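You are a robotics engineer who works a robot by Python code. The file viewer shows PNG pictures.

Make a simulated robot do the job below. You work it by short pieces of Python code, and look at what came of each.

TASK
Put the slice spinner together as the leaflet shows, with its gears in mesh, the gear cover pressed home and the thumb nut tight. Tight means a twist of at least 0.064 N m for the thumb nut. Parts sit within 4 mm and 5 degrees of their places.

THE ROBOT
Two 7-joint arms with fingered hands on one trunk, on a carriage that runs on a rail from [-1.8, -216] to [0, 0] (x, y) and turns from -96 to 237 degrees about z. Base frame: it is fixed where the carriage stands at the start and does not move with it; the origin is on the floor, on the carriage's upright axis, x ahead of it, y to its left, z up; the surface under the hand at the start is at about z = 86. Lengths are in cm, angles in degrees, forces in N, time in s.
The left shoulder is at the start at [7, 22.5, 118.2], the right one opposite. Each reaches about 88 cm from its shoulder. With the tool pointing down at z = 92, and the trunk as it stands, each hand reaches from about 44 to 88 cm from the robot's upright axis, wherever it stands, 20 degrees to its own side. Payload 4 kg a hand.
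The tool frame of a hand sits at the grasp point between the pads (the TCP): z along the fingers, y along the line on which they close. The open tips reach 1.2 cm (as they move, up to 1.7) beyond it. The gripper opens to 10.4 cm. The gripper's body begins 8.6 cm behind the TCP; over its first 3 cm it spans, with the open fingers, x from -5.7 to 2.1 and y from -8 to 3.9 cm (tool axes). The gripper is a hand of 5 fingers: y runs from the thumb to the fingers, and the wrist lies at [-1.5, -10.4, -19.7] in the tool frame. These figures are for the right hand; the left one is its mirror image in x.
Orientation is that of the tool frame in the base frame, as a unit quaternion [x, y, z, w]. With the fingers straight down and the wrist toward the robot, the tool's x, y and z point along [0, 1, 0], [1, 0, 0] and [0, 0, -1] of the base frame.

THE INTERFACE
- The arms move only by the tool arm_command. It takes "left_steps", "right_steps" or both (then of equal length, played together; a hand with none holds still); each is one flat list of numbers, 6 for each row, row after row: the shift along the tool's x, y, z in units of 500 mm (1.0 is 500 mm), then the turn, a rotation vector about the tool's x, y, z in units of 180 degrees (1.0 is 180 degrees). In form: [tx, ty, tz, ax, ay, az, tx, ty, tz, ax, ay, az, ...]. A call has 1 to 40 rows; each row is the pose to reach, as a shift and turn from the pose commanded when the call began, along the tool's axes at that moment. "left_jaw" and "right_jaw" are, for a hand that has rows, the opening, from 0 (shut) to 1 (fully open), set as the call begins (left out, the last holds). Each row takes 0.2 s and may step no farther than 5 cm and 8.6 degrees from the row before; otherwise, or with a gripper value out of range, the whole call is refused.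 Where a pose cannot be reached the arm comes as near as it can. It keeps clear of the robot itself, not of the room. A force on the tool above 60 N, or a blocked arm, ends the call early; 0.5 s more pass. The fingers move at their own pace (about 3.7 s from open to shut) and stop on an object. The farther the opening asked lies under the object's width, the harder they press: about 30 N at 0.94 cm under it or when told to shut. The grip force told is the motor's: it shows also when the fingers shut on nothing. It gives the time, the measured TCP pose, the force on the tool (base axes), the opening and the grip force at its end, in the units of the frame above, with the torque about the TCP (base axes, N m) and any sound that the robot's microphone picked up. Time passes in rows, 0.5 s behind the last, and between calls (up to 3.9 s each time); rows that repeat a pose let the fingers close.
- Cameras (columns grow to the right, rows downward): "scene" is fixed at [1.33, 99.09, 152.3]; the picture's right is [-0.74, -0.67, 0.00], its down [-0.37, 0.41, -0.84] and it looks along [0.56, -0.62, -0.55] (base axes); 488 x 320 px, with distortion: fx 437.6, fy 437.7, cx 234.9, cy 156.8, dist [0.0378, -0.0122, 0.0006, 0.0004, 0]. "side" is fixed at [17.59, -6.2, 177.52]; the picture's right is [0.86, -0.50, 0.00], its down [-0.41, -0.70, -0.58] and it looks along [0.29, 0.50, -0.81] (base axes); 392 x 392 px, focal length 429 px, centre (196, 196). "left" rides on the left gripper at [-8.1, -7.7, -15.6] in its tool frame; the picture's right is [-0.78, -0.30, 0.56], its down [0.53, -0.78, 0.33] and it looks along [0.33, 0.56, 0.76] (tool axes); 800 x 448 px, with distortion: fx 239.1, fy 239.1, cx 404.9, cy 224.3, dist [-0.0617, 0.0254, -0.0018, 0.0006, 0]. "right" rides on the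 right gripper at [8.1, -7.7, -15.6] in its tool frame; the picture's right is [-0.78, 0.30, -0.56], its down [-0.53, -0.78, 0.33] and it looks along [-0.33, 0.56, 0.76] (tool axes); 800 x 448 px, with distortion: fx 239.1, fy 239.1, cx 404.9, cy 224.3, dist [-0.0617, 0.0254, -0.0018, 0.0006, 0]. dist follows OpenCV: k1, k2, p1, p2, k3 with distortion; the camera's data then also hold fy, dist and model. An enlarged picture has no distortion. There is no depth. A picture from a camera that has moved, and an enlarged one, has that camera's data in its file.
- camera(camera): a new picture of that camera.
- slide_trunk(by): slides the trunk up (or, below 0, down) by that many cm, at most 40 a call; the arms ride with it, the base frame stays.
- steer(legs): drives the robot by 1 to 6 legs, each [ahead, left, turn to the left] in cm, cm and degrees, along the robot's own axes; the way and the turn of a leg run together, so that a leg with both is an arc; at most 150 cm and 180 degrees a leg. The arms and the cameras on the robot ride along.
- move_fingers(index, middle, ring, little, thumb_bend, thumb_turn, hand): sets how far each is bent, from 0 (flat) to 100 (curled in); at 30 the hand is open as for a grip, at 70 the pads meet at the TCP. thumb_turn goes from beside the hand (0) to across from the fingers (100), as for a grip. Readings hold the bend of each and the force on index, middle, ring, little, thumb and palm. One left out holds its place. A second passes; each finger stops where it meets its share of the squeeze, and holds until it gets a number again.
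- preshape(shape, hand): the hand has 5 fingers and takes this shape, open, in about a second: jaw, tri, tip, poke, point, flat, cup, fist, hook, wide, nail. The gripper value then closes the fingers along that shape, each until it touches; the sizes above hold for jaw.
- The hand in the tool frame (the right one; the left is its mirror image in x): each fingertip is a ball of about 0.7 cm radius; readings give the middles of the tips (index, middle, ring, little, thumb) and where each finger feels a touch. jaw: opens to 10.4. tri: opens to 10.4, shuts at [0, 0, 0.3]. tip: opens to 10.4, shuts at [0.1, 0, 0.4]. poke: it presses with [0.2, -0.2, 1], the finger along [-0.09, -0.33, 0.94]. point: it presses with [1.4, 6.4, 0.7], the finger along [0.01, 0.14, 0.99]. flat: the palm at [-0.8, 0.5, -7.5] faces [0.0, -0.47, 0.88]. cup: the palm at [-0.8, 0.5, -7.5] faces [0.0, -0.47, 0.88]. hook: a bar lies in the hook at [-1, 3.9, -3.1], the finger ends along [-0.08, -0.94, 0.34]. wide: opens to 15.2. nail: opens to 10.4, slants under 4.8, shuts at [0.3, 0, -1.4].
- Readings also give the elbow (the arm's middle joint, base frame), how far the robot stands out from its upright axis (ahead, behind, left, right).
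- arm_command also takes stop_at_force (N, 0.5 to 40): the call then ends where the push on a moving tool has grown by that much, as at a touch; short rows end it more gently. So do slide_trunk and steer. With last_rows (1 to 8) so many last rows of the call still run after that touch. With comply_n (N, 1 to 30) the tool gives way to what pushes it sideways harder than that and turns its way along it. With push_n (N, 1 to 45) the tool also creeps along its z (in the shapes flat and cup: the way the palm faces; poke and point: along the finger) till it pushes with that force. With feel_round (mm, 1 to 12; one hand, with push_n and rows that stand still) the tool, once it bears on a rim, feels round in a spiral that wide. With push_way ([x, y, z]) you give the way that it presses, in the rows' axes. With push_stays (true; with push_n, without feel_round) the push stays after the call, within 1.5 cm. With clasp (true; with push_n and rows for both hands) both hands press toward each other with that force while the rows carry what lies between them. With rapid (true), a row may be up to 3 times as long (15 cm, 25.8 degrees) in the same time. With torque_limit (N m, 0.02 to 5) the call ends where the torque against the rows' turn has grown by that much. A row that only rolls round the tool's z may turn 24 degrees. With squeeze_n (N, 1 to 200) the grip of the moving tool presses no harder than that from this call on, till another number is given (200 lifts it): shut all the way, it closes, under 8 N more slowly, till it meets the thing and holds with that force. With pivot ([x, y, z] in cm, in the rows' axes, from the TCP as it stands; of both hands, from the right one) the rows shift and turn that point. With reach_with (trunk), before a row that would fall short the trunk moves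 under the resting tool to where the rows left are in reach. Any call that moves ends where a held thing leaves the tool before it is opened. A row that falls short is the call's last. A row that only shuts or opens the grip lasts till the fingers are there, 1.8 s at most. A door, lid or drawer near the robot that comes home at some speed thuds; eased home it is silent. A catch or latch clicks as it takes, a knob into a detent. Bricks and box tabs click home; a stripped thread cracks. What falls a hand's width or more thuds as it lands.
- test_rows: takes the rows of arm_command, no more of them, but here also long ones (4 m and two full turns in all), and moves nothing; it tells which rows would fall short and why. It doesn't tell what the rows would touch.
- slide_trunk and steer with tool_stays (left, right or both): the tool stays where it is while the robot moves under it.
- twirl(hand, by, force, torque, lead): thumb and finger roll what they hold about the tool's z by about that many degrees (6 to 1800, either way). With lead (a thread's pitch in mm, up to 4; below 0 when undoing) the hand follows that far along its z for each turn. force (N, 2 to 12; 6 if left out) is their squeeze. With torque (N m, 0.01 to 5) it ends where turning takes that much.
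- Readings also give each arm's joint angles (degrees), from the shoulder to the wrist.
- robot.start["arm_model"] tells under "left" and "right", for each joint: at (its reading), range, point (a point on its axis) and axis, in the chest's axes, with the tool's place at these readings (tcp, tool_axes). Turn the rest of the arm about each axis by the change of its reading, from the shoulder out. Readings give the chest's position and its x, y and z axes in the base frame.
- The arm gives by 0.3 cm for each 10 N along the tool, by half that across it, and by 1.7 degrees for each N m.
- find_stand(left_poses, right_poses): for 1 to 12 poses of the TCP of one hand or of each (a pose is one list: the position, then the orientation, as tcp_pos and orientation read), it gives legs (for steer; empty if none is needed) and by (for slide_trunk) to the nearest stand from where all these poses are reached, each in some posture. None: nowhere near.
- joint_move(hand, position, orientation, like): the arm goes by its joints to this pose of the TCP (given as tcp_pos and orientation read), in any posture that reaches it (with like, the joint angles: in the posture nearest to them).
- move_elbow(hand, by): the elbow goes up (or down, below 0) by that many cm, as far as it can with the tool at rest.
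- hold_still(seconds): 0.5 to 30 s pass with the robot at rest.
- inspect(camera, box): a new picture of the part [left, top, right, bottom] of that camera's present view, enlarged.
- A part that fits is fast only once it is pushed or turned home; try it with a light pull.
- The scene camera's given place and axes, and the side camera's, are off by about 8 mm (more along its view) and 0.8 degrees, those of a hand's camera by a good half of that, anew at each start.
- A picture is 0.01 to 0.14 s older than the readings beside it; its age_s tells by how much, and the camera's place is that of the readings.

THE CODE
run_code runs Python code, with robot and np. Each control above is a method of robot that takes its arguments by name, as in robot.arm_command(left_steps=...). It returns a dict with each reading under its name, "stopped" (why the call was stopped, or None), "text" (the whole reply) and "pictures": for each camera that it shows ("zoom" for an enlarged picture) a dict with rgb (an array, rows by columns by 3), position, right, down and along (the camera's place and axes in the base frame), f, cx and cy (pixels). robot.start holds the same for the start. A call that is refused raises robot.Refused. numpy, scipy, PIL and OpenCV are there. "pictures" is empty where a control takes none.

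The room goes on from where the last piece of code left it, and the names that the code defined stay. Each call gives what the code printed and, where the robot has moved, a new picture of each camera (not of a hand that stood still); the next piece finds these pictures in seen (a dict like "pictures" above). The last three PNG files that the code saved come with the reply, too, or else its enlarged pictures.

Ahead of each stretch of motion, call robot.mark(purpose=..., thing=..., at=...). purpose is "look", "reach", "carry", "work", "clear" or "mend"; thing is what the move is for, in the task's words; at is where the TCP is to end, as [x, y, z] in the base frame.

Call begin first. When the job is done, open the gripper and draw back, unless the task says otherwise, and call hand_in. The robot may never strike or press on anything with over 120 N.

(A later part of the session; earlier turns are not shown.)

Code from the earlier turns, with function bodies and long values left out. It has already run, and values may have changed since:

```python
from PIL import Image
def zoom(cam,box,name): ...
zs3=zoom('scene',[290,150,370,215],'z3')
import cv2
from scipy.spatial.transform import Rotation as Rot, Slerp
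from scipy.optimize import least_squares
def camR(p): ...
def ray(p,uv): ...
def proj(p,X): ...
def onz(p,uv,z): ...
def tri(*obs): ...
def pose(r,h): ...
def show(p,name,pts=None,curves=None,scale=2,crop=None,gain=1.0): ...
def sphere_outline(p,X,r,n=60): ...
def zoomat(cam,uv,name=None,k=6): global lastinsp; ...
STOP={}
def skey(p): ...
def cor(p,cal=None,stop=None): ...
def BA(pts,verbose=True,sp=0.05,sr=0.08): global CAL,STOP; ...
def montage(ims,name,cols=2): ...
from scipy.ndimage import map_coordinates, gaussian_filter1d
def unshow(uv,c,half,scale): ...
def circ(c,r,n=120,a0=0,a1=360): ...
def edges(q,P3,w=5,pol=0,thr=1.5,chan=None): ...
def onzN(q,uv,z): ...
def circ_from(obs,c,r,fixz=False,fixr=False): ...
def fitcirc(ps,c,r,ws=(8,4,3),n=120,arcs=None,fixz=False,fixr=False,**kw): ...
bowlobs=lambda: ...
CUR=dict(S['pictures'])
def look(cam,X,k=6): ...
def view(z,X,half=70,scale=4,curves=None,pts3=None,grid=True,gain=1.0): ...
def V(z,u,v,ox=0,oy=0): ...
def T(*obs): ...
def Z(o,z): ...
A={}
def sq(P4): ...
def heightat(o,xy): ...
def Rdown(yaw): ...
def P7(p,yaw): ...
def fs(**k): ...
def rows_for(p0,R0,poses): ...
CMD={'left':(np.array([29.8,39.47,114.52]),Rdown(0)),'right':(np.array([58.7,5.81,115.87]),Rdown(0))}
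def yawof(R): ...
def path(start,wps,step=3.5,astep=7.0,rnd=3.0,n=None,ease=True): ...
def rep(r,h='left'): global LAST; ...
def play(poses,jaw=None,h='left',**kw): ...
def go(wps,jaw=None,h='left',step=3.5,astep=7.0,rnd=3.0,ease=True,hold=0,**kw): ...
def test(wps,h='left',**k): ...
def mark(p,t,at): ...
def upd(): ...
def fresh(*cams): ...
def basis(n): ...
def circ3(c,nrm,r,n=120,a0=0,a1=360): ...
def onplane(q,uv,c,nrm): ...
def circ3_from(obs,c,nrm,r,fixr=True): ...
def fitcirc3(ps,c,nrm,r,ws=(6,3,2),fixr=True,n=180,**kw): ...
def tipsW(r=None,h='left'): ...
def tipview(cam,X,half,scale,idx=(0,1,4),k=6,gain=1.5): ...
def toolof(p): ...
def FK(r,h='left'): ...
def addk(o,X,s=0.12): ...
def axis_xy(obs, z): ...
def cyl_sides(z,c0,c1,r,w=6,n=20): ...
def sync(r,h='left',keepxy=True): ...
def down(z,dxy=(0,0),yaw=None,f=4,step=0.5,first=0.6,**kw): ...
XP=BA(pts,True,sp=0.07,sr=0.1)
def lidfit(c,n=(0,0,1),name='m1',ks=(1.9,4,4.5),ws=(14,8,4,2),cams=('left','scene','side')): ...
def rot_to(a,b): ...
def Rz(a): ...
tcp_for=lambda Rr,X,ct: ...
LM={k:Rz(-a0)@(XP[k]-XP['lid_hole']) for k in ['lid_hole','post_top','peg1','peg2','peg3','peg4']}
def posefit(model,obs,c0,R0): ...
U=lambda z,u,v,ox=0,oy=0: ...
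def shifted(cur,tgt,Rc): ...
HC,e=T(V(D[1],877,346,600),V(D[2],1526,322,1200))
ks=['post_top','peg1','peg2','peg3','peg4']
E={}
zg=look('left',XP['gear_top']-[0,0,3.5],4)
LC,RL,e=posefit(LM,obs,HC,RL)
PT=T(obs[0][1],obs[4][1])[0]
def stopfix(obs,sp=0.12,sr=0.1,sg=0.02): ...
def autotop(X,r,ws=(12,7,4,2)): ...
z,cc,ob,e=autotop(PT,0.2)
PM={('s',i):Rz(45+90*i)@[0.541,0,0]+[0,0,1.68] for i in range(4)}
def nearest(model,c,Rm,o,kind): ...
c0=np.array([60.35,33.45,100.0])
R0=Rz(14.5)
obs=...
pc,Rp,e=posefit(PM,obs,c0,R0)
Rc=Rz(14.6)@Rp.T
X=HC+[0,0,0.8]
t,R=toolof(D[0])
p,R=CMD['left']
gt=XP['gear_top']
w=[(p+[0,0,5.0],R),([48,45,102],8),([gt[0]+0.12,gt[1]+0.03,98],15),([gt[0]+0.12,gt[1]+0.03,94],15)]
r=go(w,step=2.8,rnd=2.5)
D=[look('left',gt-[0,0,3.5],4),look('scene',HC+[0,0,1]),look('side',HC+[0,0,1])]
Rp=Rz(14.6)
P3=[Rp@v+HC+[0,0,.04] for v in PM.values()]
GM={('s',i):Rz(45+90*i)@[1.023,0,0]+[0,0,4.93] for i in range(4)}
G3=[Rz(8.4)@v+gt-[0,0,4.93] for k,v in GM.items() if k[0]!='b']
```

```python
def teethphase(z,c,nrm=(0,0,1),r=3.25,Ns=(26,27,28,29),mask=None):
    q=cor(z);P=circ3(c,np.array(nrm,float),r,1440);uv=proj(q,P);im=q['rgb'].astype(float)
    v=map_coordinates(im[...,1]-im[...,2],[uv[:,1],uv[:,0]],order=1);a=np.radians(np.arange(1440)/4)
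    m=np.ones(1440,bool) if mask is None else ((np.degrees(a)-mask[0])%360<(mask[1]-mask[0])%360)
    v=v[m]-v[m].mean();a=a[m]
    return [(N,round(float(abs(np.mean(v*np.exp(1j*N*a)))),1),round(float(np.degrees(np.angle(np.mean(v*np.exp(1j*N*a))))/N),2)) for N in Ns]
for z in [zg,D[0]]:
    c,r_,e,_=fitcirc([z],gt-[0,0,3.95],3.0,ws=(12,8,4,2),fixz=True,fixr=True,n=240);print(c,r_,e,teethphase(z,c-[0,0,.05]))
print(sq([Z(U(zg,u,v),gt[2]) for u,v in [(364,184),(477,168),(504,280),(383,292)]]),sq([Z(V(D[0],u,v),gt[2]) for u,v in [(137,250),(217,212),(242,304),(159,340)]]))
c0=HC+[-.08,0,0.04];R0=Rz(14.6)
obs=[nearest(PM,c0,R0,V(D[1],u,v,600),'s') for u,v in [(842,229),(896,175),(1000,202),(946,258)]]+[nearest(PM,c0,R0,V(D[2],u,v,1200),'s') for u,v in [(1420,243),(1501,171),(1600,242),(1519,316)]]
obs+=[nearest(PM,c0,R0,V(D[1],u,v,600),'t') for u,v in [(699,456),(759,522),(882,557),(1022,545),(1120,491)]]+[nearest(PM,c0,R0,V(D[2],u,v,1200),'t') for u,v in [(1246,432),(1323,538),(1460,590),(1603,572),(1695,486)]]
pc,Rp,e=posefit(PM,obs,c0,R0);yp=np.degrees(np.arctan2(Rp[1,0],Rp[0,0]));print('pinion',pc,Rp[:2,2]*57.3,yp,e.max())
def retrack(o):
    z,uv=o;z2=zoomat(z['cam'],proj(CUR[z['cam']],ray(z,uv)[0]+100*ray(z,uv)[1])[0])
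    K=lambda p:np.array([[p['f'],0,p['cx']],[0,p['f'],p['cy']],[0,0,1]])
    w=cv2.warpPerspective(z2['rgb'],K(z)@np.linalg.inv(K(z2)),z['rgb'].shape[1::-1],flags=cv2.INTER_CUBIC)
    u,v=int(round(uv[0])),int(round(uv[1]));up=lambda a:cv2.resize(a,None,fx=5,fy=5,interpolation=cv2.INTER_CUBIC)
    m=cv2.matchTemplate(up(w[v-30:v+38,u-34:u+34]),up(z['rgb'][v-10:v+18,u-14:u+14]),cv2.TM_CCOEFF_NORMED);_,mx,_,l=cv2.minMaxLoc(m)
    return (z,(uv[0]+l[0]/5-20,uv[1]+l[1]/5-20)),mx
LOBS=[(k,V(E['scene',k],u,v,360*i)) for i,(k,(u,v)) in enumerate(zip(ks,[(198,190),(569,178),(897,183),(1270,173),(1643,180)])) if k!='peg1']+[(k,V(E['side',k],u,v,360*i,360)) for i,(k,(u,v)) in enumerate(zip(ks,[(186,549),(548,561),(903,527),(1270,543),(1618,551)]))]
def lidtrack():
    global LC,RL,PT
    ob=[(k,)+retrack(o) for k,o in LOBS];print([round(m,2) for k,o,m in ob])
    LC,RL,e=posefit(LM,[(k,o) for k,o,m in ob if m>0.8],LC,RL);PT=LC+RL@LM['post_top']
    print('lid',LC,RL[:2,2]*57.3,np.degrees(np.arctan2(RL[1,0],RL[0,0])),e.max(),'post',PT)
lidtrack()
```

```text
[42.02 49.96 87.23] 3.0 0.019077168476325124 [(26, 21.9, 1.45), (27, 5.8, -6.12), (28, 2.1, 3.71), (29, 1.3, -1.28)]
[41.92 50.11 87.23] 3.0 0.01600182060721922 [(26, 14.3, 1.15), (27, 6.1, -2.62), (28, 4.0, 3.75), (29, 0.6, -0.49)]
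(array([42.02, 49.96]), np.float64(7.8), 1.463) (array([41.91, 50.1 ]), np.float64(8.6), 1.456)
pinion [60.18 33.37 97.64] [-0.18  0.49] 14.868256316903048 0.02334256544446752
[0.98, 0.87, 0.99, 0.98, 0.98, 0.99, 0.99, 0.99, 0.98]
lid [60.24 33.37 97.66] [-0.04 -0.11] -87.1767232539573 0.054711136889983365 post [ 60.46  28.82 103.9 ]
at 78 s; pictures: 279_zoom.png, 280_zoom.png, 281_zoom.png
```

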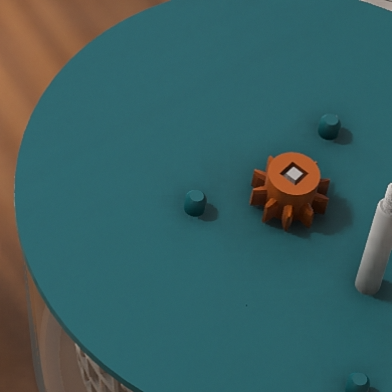

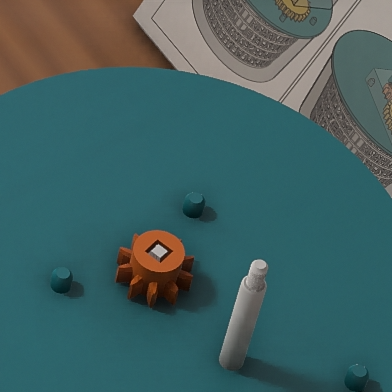

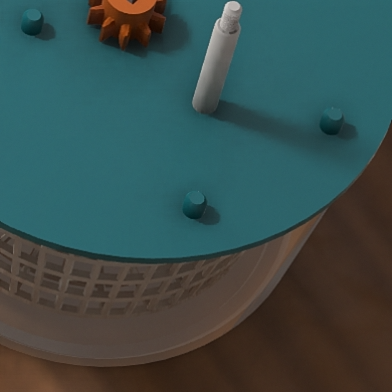

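```python
p,R=CMD['left']
r=go([([p[0]+0.03,p[1]+0.07,89.3],15)],step=1.6)
r=play([CMD['left']],jaw=0.0,squeeze_n=12)
print(r['left_fingertips'])
fresh('left');D=[look('left',gt-[0,0,3],3.5),look('scene',gt-[0,0,3]),look('side',gt-[0,0,3])]
GM={('s',i):Rz(45+90*i)@[1.03,0,0]+[0,0,4.93] for i in range(4)}
GM.update({('t',i):Rz(360/26*i)@np.array([3.48,0,0.])+[0,0,0.9] for i in range(26)});GM.update({('b',i):Rz(360/26*i)@np.array([3.48,0,0.]) for i in range(26)})
G3=[Rz(98.3)@v+gt-[0,0,4.93] for k,v in GM.items() if k[0]!='b']
montage([view(z,gt-[0,0,3],s,300/s,pts3=G3) for z,s in zip(D,[200,100,100])],'m1',3)
```

```text
t 79.1 stopped: None | tcp [42.04 50.15 89.12] yaw 14.8 z-axis [0.1 0.2] | F [0.1, -0.1, 0.4] M [0.02, -0.02, 0.0] | gap 3.48 grip 0.0 [0.0, 0.1, 0.1, 0.0, 0.1, 0.0]
    ["left joints allow a turn about the tool's z of: [200.0, -130.0]"]
t 80.8 stopped: None | tcp [42.06 50.14 89.17] yaw 14.8 z-axis [0.2 0.1] | F [0.4, -0.3, -0.4] M [0.03, 0.02, 0.02] | gap 1.45 grip 12.3 [5.6, 5.9, 0.0, 0.0, 10.5, 0.1]
    ['left_mean force: [0.13, -0.05, 0.3]', 'left_touch: [[-0.55, 0.97, 0.44], [0.62, 1.1, 0.45], -, -, [0.11, -0.75, 0.26]]', 'right_mean force: [-0.18, -0.09, -0.05]', "left joints allow a turn about the tool's z of: [200.0, -130.0]"]
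[[-0.85, 1.41, 0.34], [0.84, 1.35, 0.41], [2.56, -0.7, -6.11], [3.59, -0.77, -6.57], [-0.03, -1.29, 0.31]]
at 81 s; pictures: scene, left, side, m1.png
```

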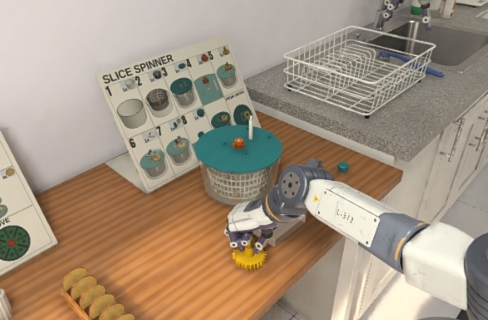

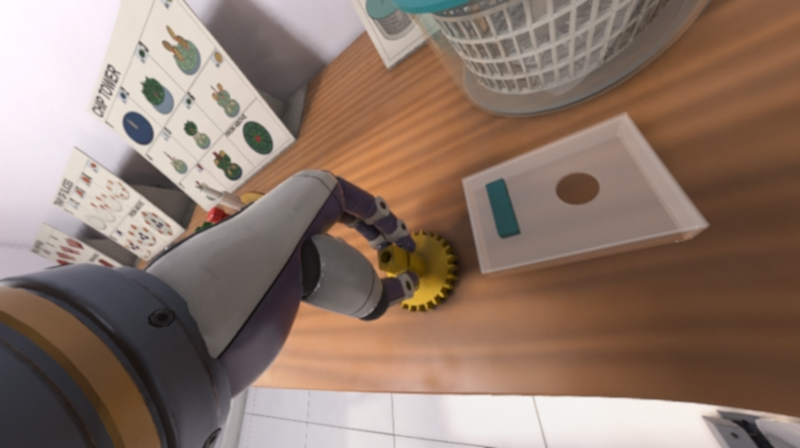

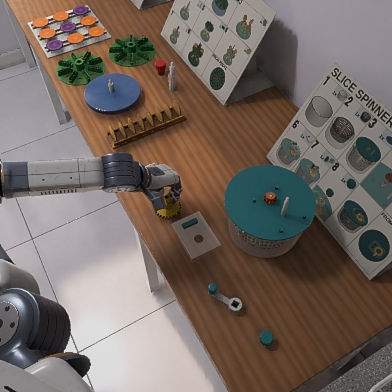

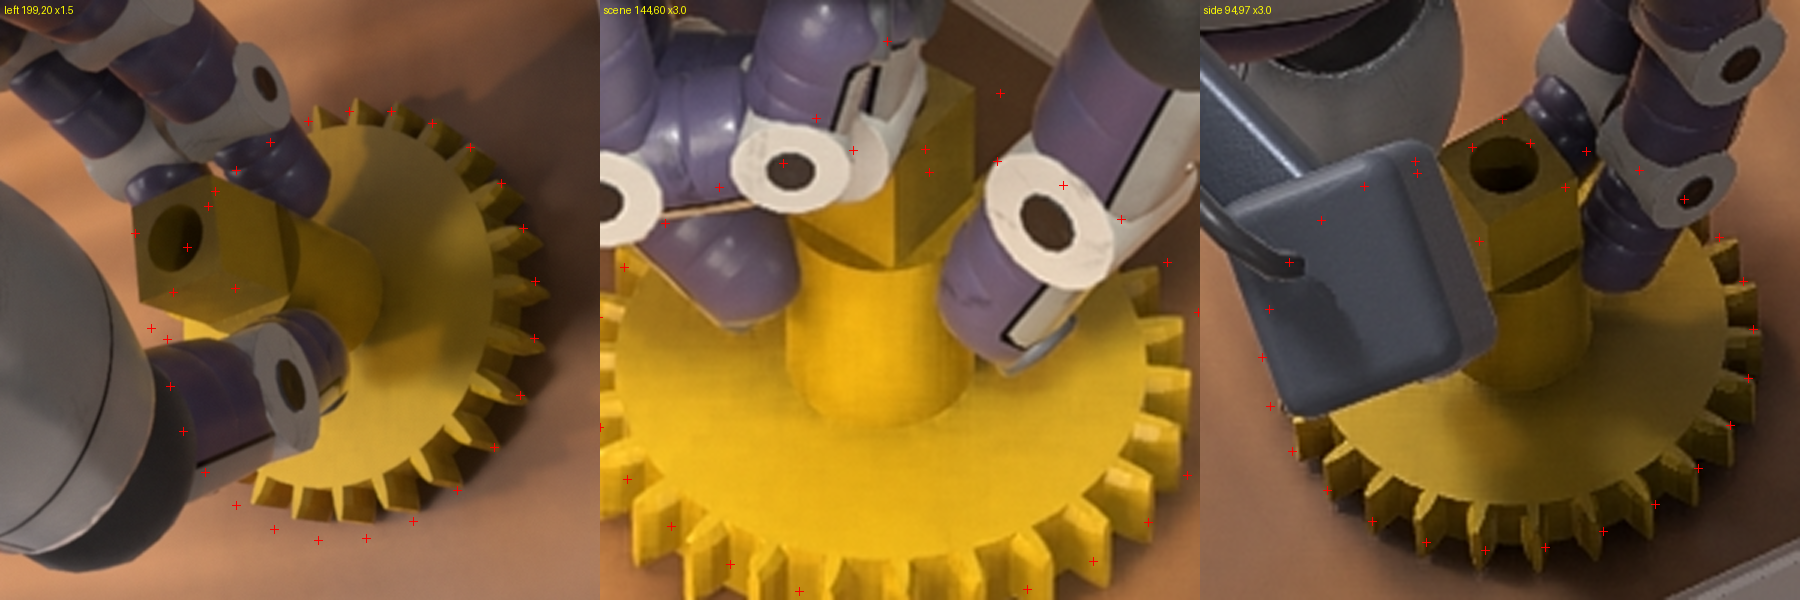

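```python
p,R=CMD['left'];y2=5.5;mark('carry','big gear',[PT[0]-0.2,PT[1],100.6])
g=np.array([PT[0]-0.2+0.12,PT[1]-0.0])
w=[(p+[0,0,10],15),([50,41,110],10),([g[0],g[1],110.3],y2),([g[0],g[1],107.55],y2)]
test(w)
r=go(w,step=2.8,rnd=2.5)
fresh('left','scene','side')
X=PT+[0,0,1.8];D=[look('left',X,3.5),look('scene',X),look('side',X)];t,R=toolof(D[0]);print(t,r['left_fingertips'])
G3=[Rz(89.1)@v+PT+[0,0,0.6] for k,v in GM.items() if k[0]=='s']+[PT]
montage([view(z,X,s,330/s,pts3=G3,gain=1.2) for z,s in zip(D,[220,110,110])],'m1',3)
```

```text
every row is in reach
t 84.9 stopped: None | tcp [ 60.19  28.78 107.48] yaw 5.7 z-axis [ 0.  -0.2] | F [-0.6, 0.4, -0.5] M [0.0, 0.0, 0.02] | gap 1.4 grip 11.9 [5.7, 6.1, 0.0, 0.0, 10.4, 0.0]
    ['left_touch: [[-0.56, 1.0, 0.33], [0.63, 0.96, 0.47], -, -, [0.11, -0.8, 0.28]]', "left joints allow a turn about the tool's z of: [140.0, -150.0]"]
[ 60.11  28.69 107.43] [[-0.91, 1.3, 0.39], [0.84, 1.35, 0.41], [2.51, -0.48, -6.49], [3.74, -0.55, -7.08], [-0.03, -1.29, 0.31]]
at 85 s; pictures: scene, left, side, m1.png
```

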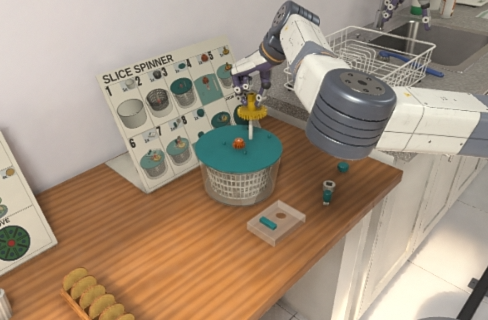

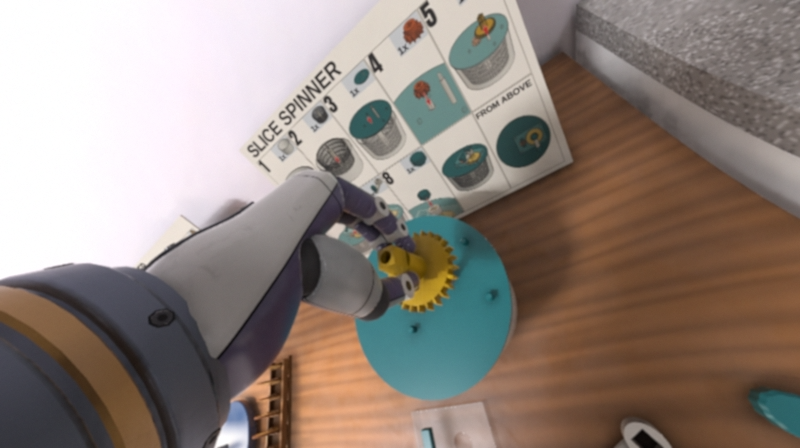

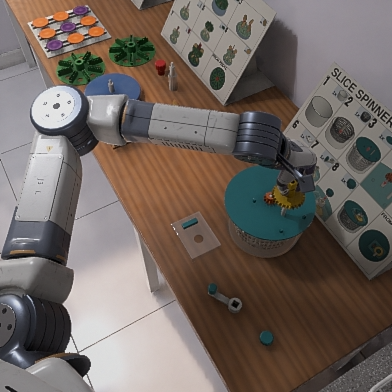

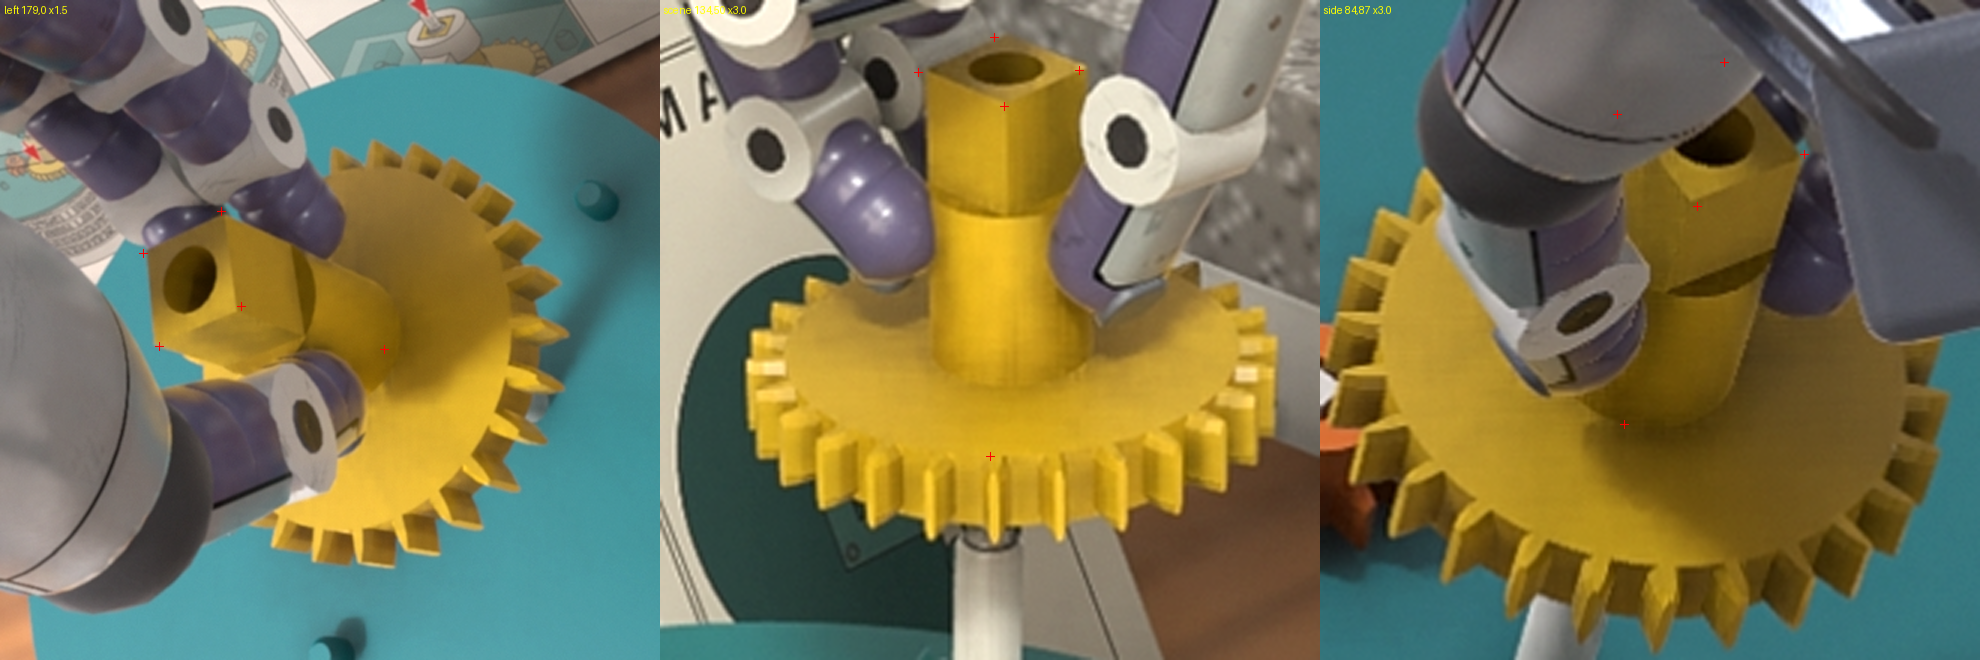

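```python
ob=[];ims=[]
for k in ['peg1','peg2','peg4']:
    X=LC+RL@LM[k];z,cc,o_,e=autotop(X,0.25,ws=(14,8,4,2));print(k,cc-X,e);ob.append((X,o_));ims.append(view(z,X,50,3,curves=[circ(cc,.25)],pts3=[X]))
stopfix(ob);montage(ims,'m2',3)
c0=PT+[-0.15,-0.15,0.6];R0=Rz(89.1)
obs=[nearest(GM,c0,R0,V(D[0],u,v),'s') for u,v in [(147,256),(226,213),(239,307),(157,347)]]+[nearest(GM,c0,R0,V(D[1],u,v,660),'s') for u,v in [(926,70),(1003,34),(1086,69),(1008,105)]]+[nearest(GM,c0,R0,V(D[2],u,v,1320),'s') for u,v in [(1691,201),(1800,152)]]
# disc circle first, to identify the teeth
c,n_,r_,e=circ3_from([(cor(D[0]),[V(D[0],u,v)[1] for u,v in [(380,166),(468,208),(510,320),(483,435),(400,515),(320,528)]]),(cor(D[1]),[V(D[1],u,v,660)[1] for u,v in [(785,350),(1238,355),(1020,456)]]),(cor(D[2]),[V(D[2],u,v,1320)[1] for u,v in [(1381,335),(1455,485),(1680,566),(1904,385)]])],c0+[0,0,1],[0,0,1],3.0);print(c,n_*57.3,e)
GM['d',0]=np.array([0,0,1.0]);obs+=[(('d',0),(z,proj(cor(z),c)[0])) for z in D]
gc,Rg,e=posefit(GM,obs,c0,R0);print(gc,Rg[:2,2]*57.3,np.degrees(np.arctan2(Rg[1,0],Rg[0,0])),e)
obs=obs[:-3]+[nearest(GM,gc,Rg,V(D[0],u,v),'b') for u,v in [(541,237),(561,282),(570,333),(566,387),(548,440),(520,488),(482,527),(440,554),(395,567)]]+[nearest(GM,gc,Rg,V(D[1],u,v,660),'b') for u,v in [(820,509),(870,527),(930,539),(995,543),(1060,541),(1121,531),(1179,514)]]+[nearest(GM,gc,Rg,V(D[2],u,v,1320),'b') for u,v in [(1351,484),(1390,535),(1444,582),(1510,619),(1582,644),(1657,653),(1728,647),(1799,628),(1855,597),(1897,554)]]
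gc,Rg,e=posefit(GM,obs,gc,Rg);print(gc,Rg[:2,2]*57.3,np.degrees(np.arctan2(Rg[1,0],Rg[0,0])),e);print(PT)
```

```text
peg1 [ 0.03 -0.01  0.  ] 0.009778495438016344
peg2 [0.04 0.04 0.  ] 0.01100547426835044
peg4 [ 0.05 -0.02  0.  ] 0.009951158343392025
stopfix [-0.03  0.03 -0.05] [-0.03 -0.01  0.02] [0.02 0.02 0.02]
[ 60.25  28.7  105.47] [ 3.95  2.5  57.11] 0.009483706621828736
[ 60.19  28.66 104.54] [2.06 1.53] 87.74252712694732 [0.05 0.05 0.02 0.   0.05 0.03 0.03 0.01 0.06 0.08 0.01 0.06 0.02]
[ 60.24  28.7  104.54] [1.52 1.25] 85.7279519382251 [0.08 0.04 0.06 0.04 0.04 0.04 0.01 0.04 0.07 0.1  0.06 0.05 0.05 0.04 0.01 0.01 0.   0.02 0.03 0.02 0.02 0.02 0.01 0.03 0.04 0.03 0.03 0.05 0.05
 0.04 0.03 0.03 0.04 0.04 0.02 0.01]
[ 60.46  28.82 103.9 ]
at 85 s; pictures: m2.png
```

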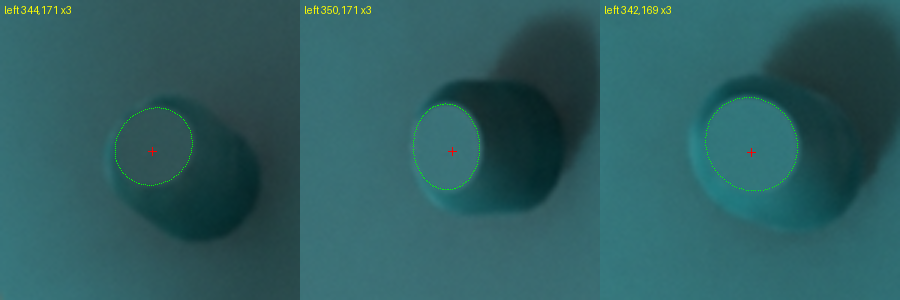

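```python
Rc=Rz(89.1)@Rg.T
w=[shifted(gc,[PT[0]+0.02,PT[1]+0.02,104.3],Rc),shifted(gc,[PT[0],PT[1],97.55],Rc)]
r=go(w,step=0.45,astep=1.3,rnd=0.01,ease=False,stop_at_force=3)
if r['stopped']: sync(r)
print(w[-1][0],r['left_fingertips'])
fresh('left')
X=np.array([PT[0],PT[1]+1.5,99.3]);D=[look('left',X,3),look('scene',X),look('side',X)];t,R=toolof(D[0]);print(t)
G3=[Rz(89.1)@v+[PT[0],PT[1],97.66] for k,v in GM.items() if k[0]=='s']+[PT]
montage([view(z,X,s,330/s,pts3=G3,gain=1.2) for z,s in zip(D,[220,110,110])],'m1',3)
```

```text
t 87.2 stopped: stopped in row 9 (left hand): the force on the tool changed by as much as was asked; the commanded pose now lies on the row's line, as far along as the tool got | tcp [ 60.4   28.95 105.66] yaw 8.6 z-axis [1.4 1.3] | F [0.4, -0.2, 0.5] M [0.0, -0.02, 0.03] | gap 1.45 grip 11.6 [5.9, 5.9, 0.1, 0.0, 10.4, 0.0]
    ['left_touch: [[-0.6, 0.97, 0.28], [0.65, 1.09, 0.3], -, -, [0.11, -0.88, 0.31]]', "left joints allow a turn about the tool's z of: [170.0, -150.0]", "stopped in row 9 (left hand): the force on the tool changed by as much as was asked; the commanded pose now lies on the row's line, as far along as the tool got"]
[ 60.51  28.87 100.57] [[-0.89, 1.29, 0.23], [0.87, 1.4, 0.35], [2.56, -0.41, -6.51], [3.74, -0.55, -7.08], [0.01, -1.46, 0.29]]
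[ 60.35  28.9  105.49]
at 87 s; pictures: scene, left, side, m1.png
```

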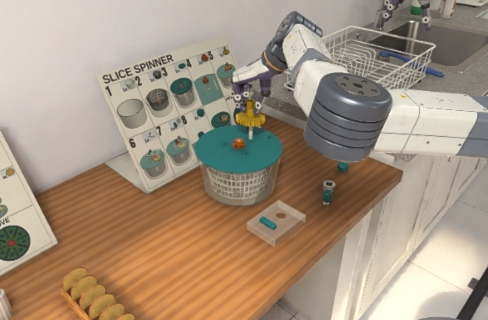

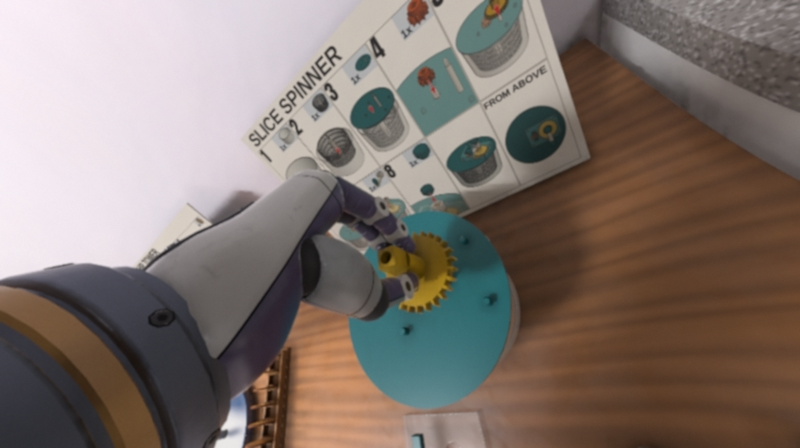

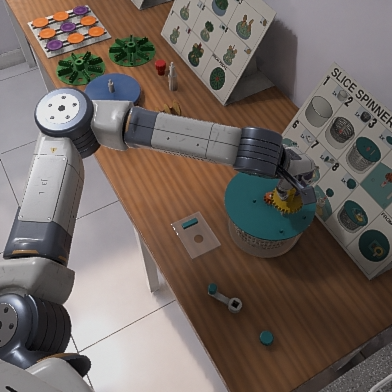

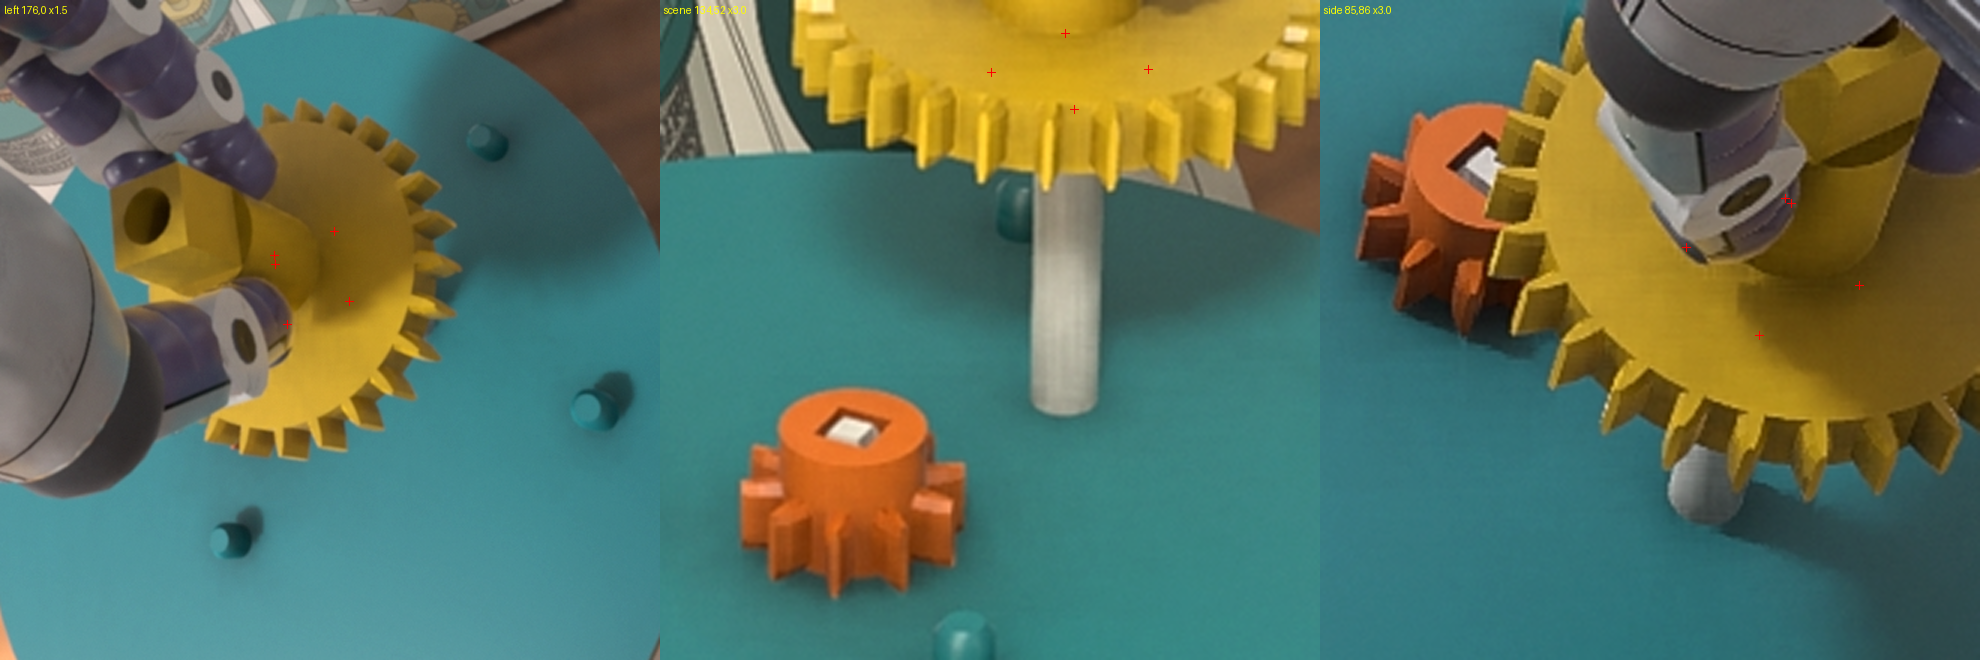

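```python
def autofix(ks=('peg1','peg2','peg4')):
    ob=[]
    for k in ks:
        X=LC+RL@LM[k];z,cc,o_,e=autotop(X,0.2 if k=='post_top' else 0.25,ws=(14,8,4,2));print(k,cc-X,round(e,3),end='; ');ob.append((X,o_))
    stopfix(ob)
autofix()
c0=np.array([PT[0],PT[1],102.7]);R0=Rz(89.1)
obs=[nearest(GM,c0,R0,V(D[0],u,v),'s') for u,v in [(110,188),(178,161),(184,241),(116,269)]]
obs+=[nearest(GM,c0,R0,V(D[0],u,v),'b') for u,v in [(442,185),(457,224),(462,268),(456,314),(439,359),(415,397),(382,430),(346,450),(307,461)]]+[nearest(GM,c0,R0,V(D[1],u,v,660),'b') for u,v in [(869,147),(921,168),(981,182),(1046,189),(1112,190),(1174,182),(1229,167),(1273,148)]]+[nearest(GM,c0,R0,V(D[2],u,v,1320),'b') for u,v in [(1492,276),(1512,334),(1551,387),(1604,433),(1667,469),(1737,493),(1809,501),(1879,493),(1941,474)]]
gc,Rg,e=posefit(GM,obs,c0,R0);print(gc,Rg[:2,2]*57.3,np.degrees(np.arctan2(Rg[1,0],Rg[0,0])),e);print(PT)
print('post base',T(V(D[1],1065,395,660),V(D[2],1706,492,1320)))
Image.new('RGB',(8,8)).save('m1.png')
```

```text
peg1 [-0.07  0.1   0.  ] 0.007; peg2 [-0.03  0.15  0.  ] 0.01; peg4 [-0.03  0.1   0.  ] 0.01; stopfix [ 0.03 -0.08 -0.01] [-0.06 -0.04  0.04] [0.03 0.02 0.01]
[ 60.59  28.95 102.69] [ 0.1  -1.91] 87.01338669222196 [0.01 0.02 0.05 0.01 0.01 0.01 0.01 0.02 0.05 0.04 0.04 0.03 0.   0.02 0.02 0.01 0.01 0.02 0.02 0.02 0.03 0.05 0.01 0.01 0.01 0.01 0.02 0.01 0.01
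 0.03]
[ 60.46  28.82 103.9 ]
post base (array([60.44, 28.81, 97.67]), [0.02, 0.02])
at 87 s; pictures: m1.png
```

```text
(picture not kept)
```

```python
Rc=Rz(1.8)@Rot.from_rotvec(rot_to(Rg[:,2],[0,0,1]).as_rotvec()*0.8).as_matrix()
w=[shifted(gc,[PT[0],PT[1],102.9],Rc),shifted(gc,[PT[0],PT[1],97.6],Rc)]
ps=path(CMD['left'],w[:1],n=2,ease=False)+[(w[0][0]-[0,0,d],w[0][1]) for d in (0.15,0.35,0.6)]
ps+=path(ps[-1],w[1:],step=0.45,ease=False)
r=play(ps,stop_at_force=3.5)
if r['stopped']: sync(r)
print(w[-1][0],r['left_fingertips'])
fresh('left')
X=np.array([PT[0],PT[1]+1.5,r['left_tcp_pos'][2]-1.5]);D=[look('left',X,3),look('scene',X),look('side',X)];t,R=toolof(D[0]);print(t)
G3=[Rz(89.1)@v+[PT[0],PT[1],97.66] for k,v in GM.items() if k[0]=='s']+[PT]
montage([view(z,X,s,330/s,pts3=G3,gain=1.2) for z,s in zip(D,[220,110,110])],'m1',3)
```

```text
t 90.8 stopped: None | tcp [ 60.27  28.85 100.57] yaw 10.9 z-axis [ 1.7 -0.1] | F [0.3, 0.4, 0.1] M [-0.02, 0.02, -0.03] | gap 1.45 grip 12.1 [5.9, 5.9, 0.0, 0.0, 10.2, 0.0]
    ['left_touch: [[-0.56, 0.88, 0.23], [0.62, 1.0, 0.29], -, -, [0.09, -0.96, 0.29]]', "left joints allow a turn about the tool's z of: [200.0, -140.0]"]
[ 60.38  28.81 100.57] [[-0.89, 1.29, 0.23], [0.87, 1.4, 0.35], [2.56, -0.41, -6.51], [3.74, -0.55, -7.08], [0.01, -1.46, 0.29]]
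[ 60.25  28.78 100.43]
at 91 s; pictures: scene, left, side, m1.png
```

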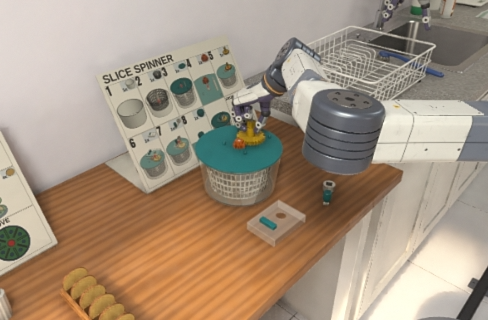

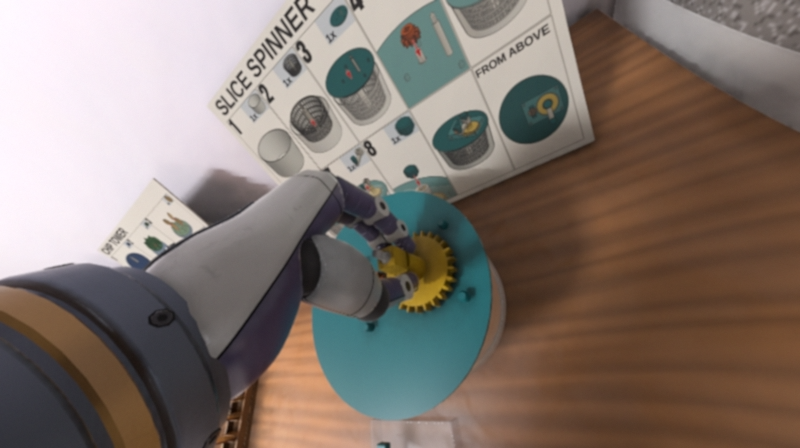

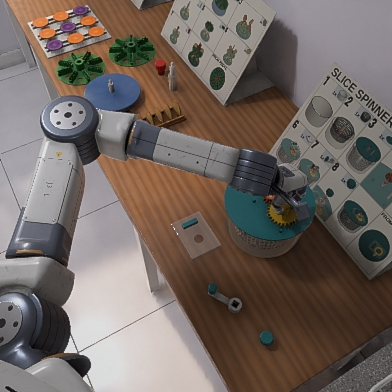

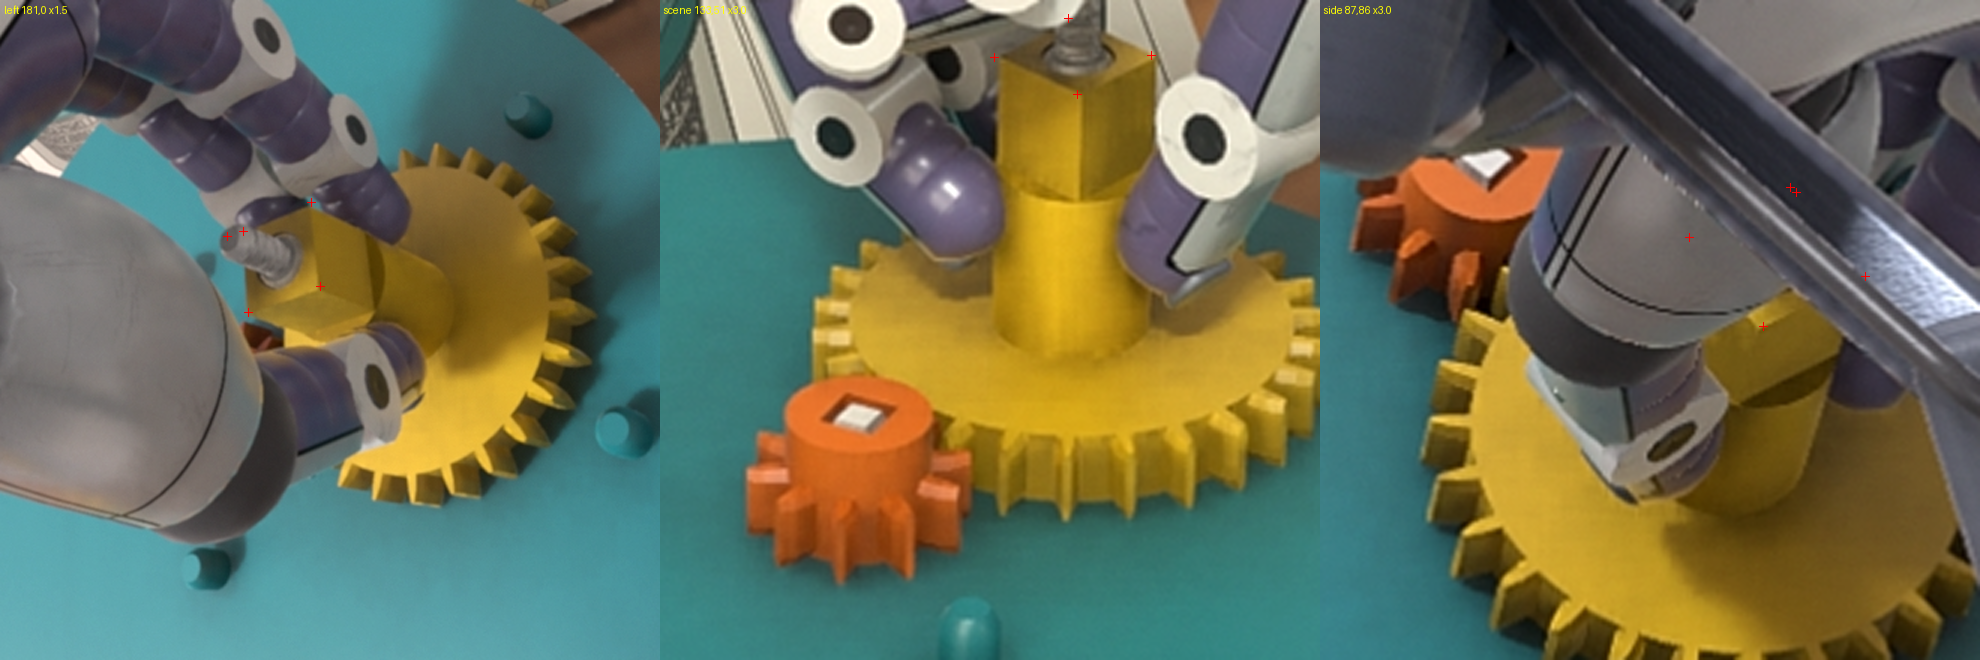

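```python
p,R=CMD['left']
w=[(p+[0,0,7.5],R),([42.2,40.2,106.5],-1.5),([42.2,40.2,92.6],-1.5)]
test(w)
mark('clear','big gear',p+[0,0,7])
r=play([(p,R)],jaw=0.35)
assert r['left_finger_gap']>2.9
mark('reach','gear cover',[44.05,40.2,87.9])
r=go(w,step=2.8,rnd=2.0,jaw=0.82)
print(r['left_elbow'],r['left_joint angles'],r['left_fingertips'])
fresh('left','scene','side');lidtrack()
X=np.array([44,39,88]);Xm=np.array([60.3,31.5,99]);D=[look('left',X,2.5),look('scene',Xm),look('side',Xm)];print(toolof(D[0])[0])
montage([view(D[0],X,(300,220),1.5),view(D[1],Xm,110,3),view(D[2],Xm,110,3)],'m1',3)
```

```text
every row is in reach
t 92.2 stopped: None | tcp [ 60.26  28.85 100.59] yaw 10.9 z-axis [ 1.7 -0.1] | F [0.1, 0.1, 0.6] M [-0.03, 0.04, 0.03] | gap 3.68 grip 0.0 [0.0, 0.0, 0.0, 0.0, 0.0, 0.1]
    ['left_mean force: [0.09, -0.04, -0.17]', 'right_mean force: [0.04, 0.12, -0.22]', "left joints allow a turn about the tool's z of: [200.0, -140.0]"]
t 96.3 stopped: None | tcp [41.91 40.32 92.6 ] yaw -1.5 z-axis [0.  0.2] | F [0.5, 0.5, 0.4] M [0.01, 0.0, 0.01] | gap 8.47 grip 0.1 [0.0, 0.0, 0.0, 0.1, 0.0, 0.1]
    ["left joints allow a turn about the tool's z of: [210.0, -120.0]"]
[2.91, 56.35, 115.97] [107.4, 100.3, -117.6, 129.3, 59.5, -52.7, 37.1] [[-0.96, 4.9, 0.32], [0.9, 4.96, 0.31], [2.44, -0.69, -5.58], [3.65, -0.86, -6.18], [0.06, -5.07, 0.36]]
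[0.88, 0.83, 0.97, 0.93, 0.87, 0.91, 0.99, 0.99, 0.9]
lid [60.19 33.37 97.65] [-0.05 -0.04] -87.35183341974515 0.06246570649818462 post [ 60.39  28.82 103.89]
[41.86 40.32 92.52]
at 96 s; pictures: scene, left, side
```

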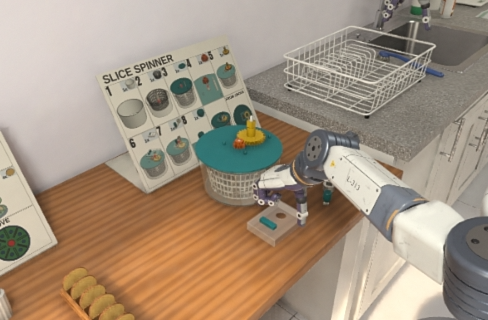

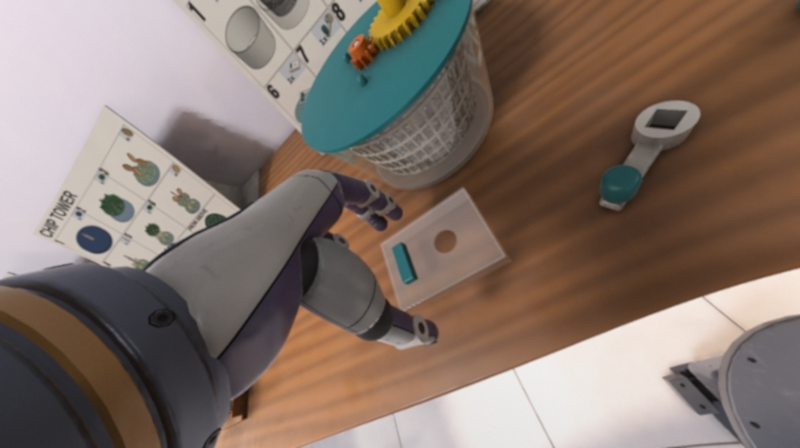

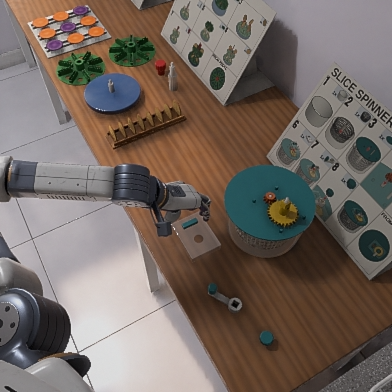

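```python
zm=look('left',[60.2,32,98.5])
montage([view(D[0],X,(300,220),2),view(D[2],Xm,110,4),show(zm,None,scale=1.2)],'n1',2)
cs,cd,cl=A['c','scene'],A['c','side'],A['c','left']
CP={'A':T(V(cs,38,324),V(cd,1218,23,784),V(cl,29,920,0,640)),'B':T(V(cs,371,545),V(cd,883,177,784)),'C':T(V(cs,746,242),V(cd,1134,602,784)),'D':T(V(cs,418,55),V(cd,1485,432,784)),
'A0':(heightat(V(cs,36,412),[48.06,44.1]),),'B0':(heightat(V(cs,366,629),[40.3,44.4]),)}
for k,v in CP.items(): print(k,*v)
Xk=np.array([41,22,87.5]);K_=[look('left',Xk,3),look('side',Xk),zs3]
montage([view(K_[0],Xk,(300,220),1.5),view(K_[1],Xk,110,3),view(K_[2],Xk,110,3)],'n2',3)
```

```text
A [48.03 44.14 88.38] [0.02, 0.03, 0.02]
B [40.3  44.42 88.24] [0.04, 0.04]
C [39.97 33.63 88.26] [0.02, 0.02]
D [47.73 33.36 88.27] [0.03, 0.03]
A0 [48.08 44.12 86.22]
B0 [40.28 44.38 86.2 ]
at 96 s; pictures: none, as the robot has not moved
```

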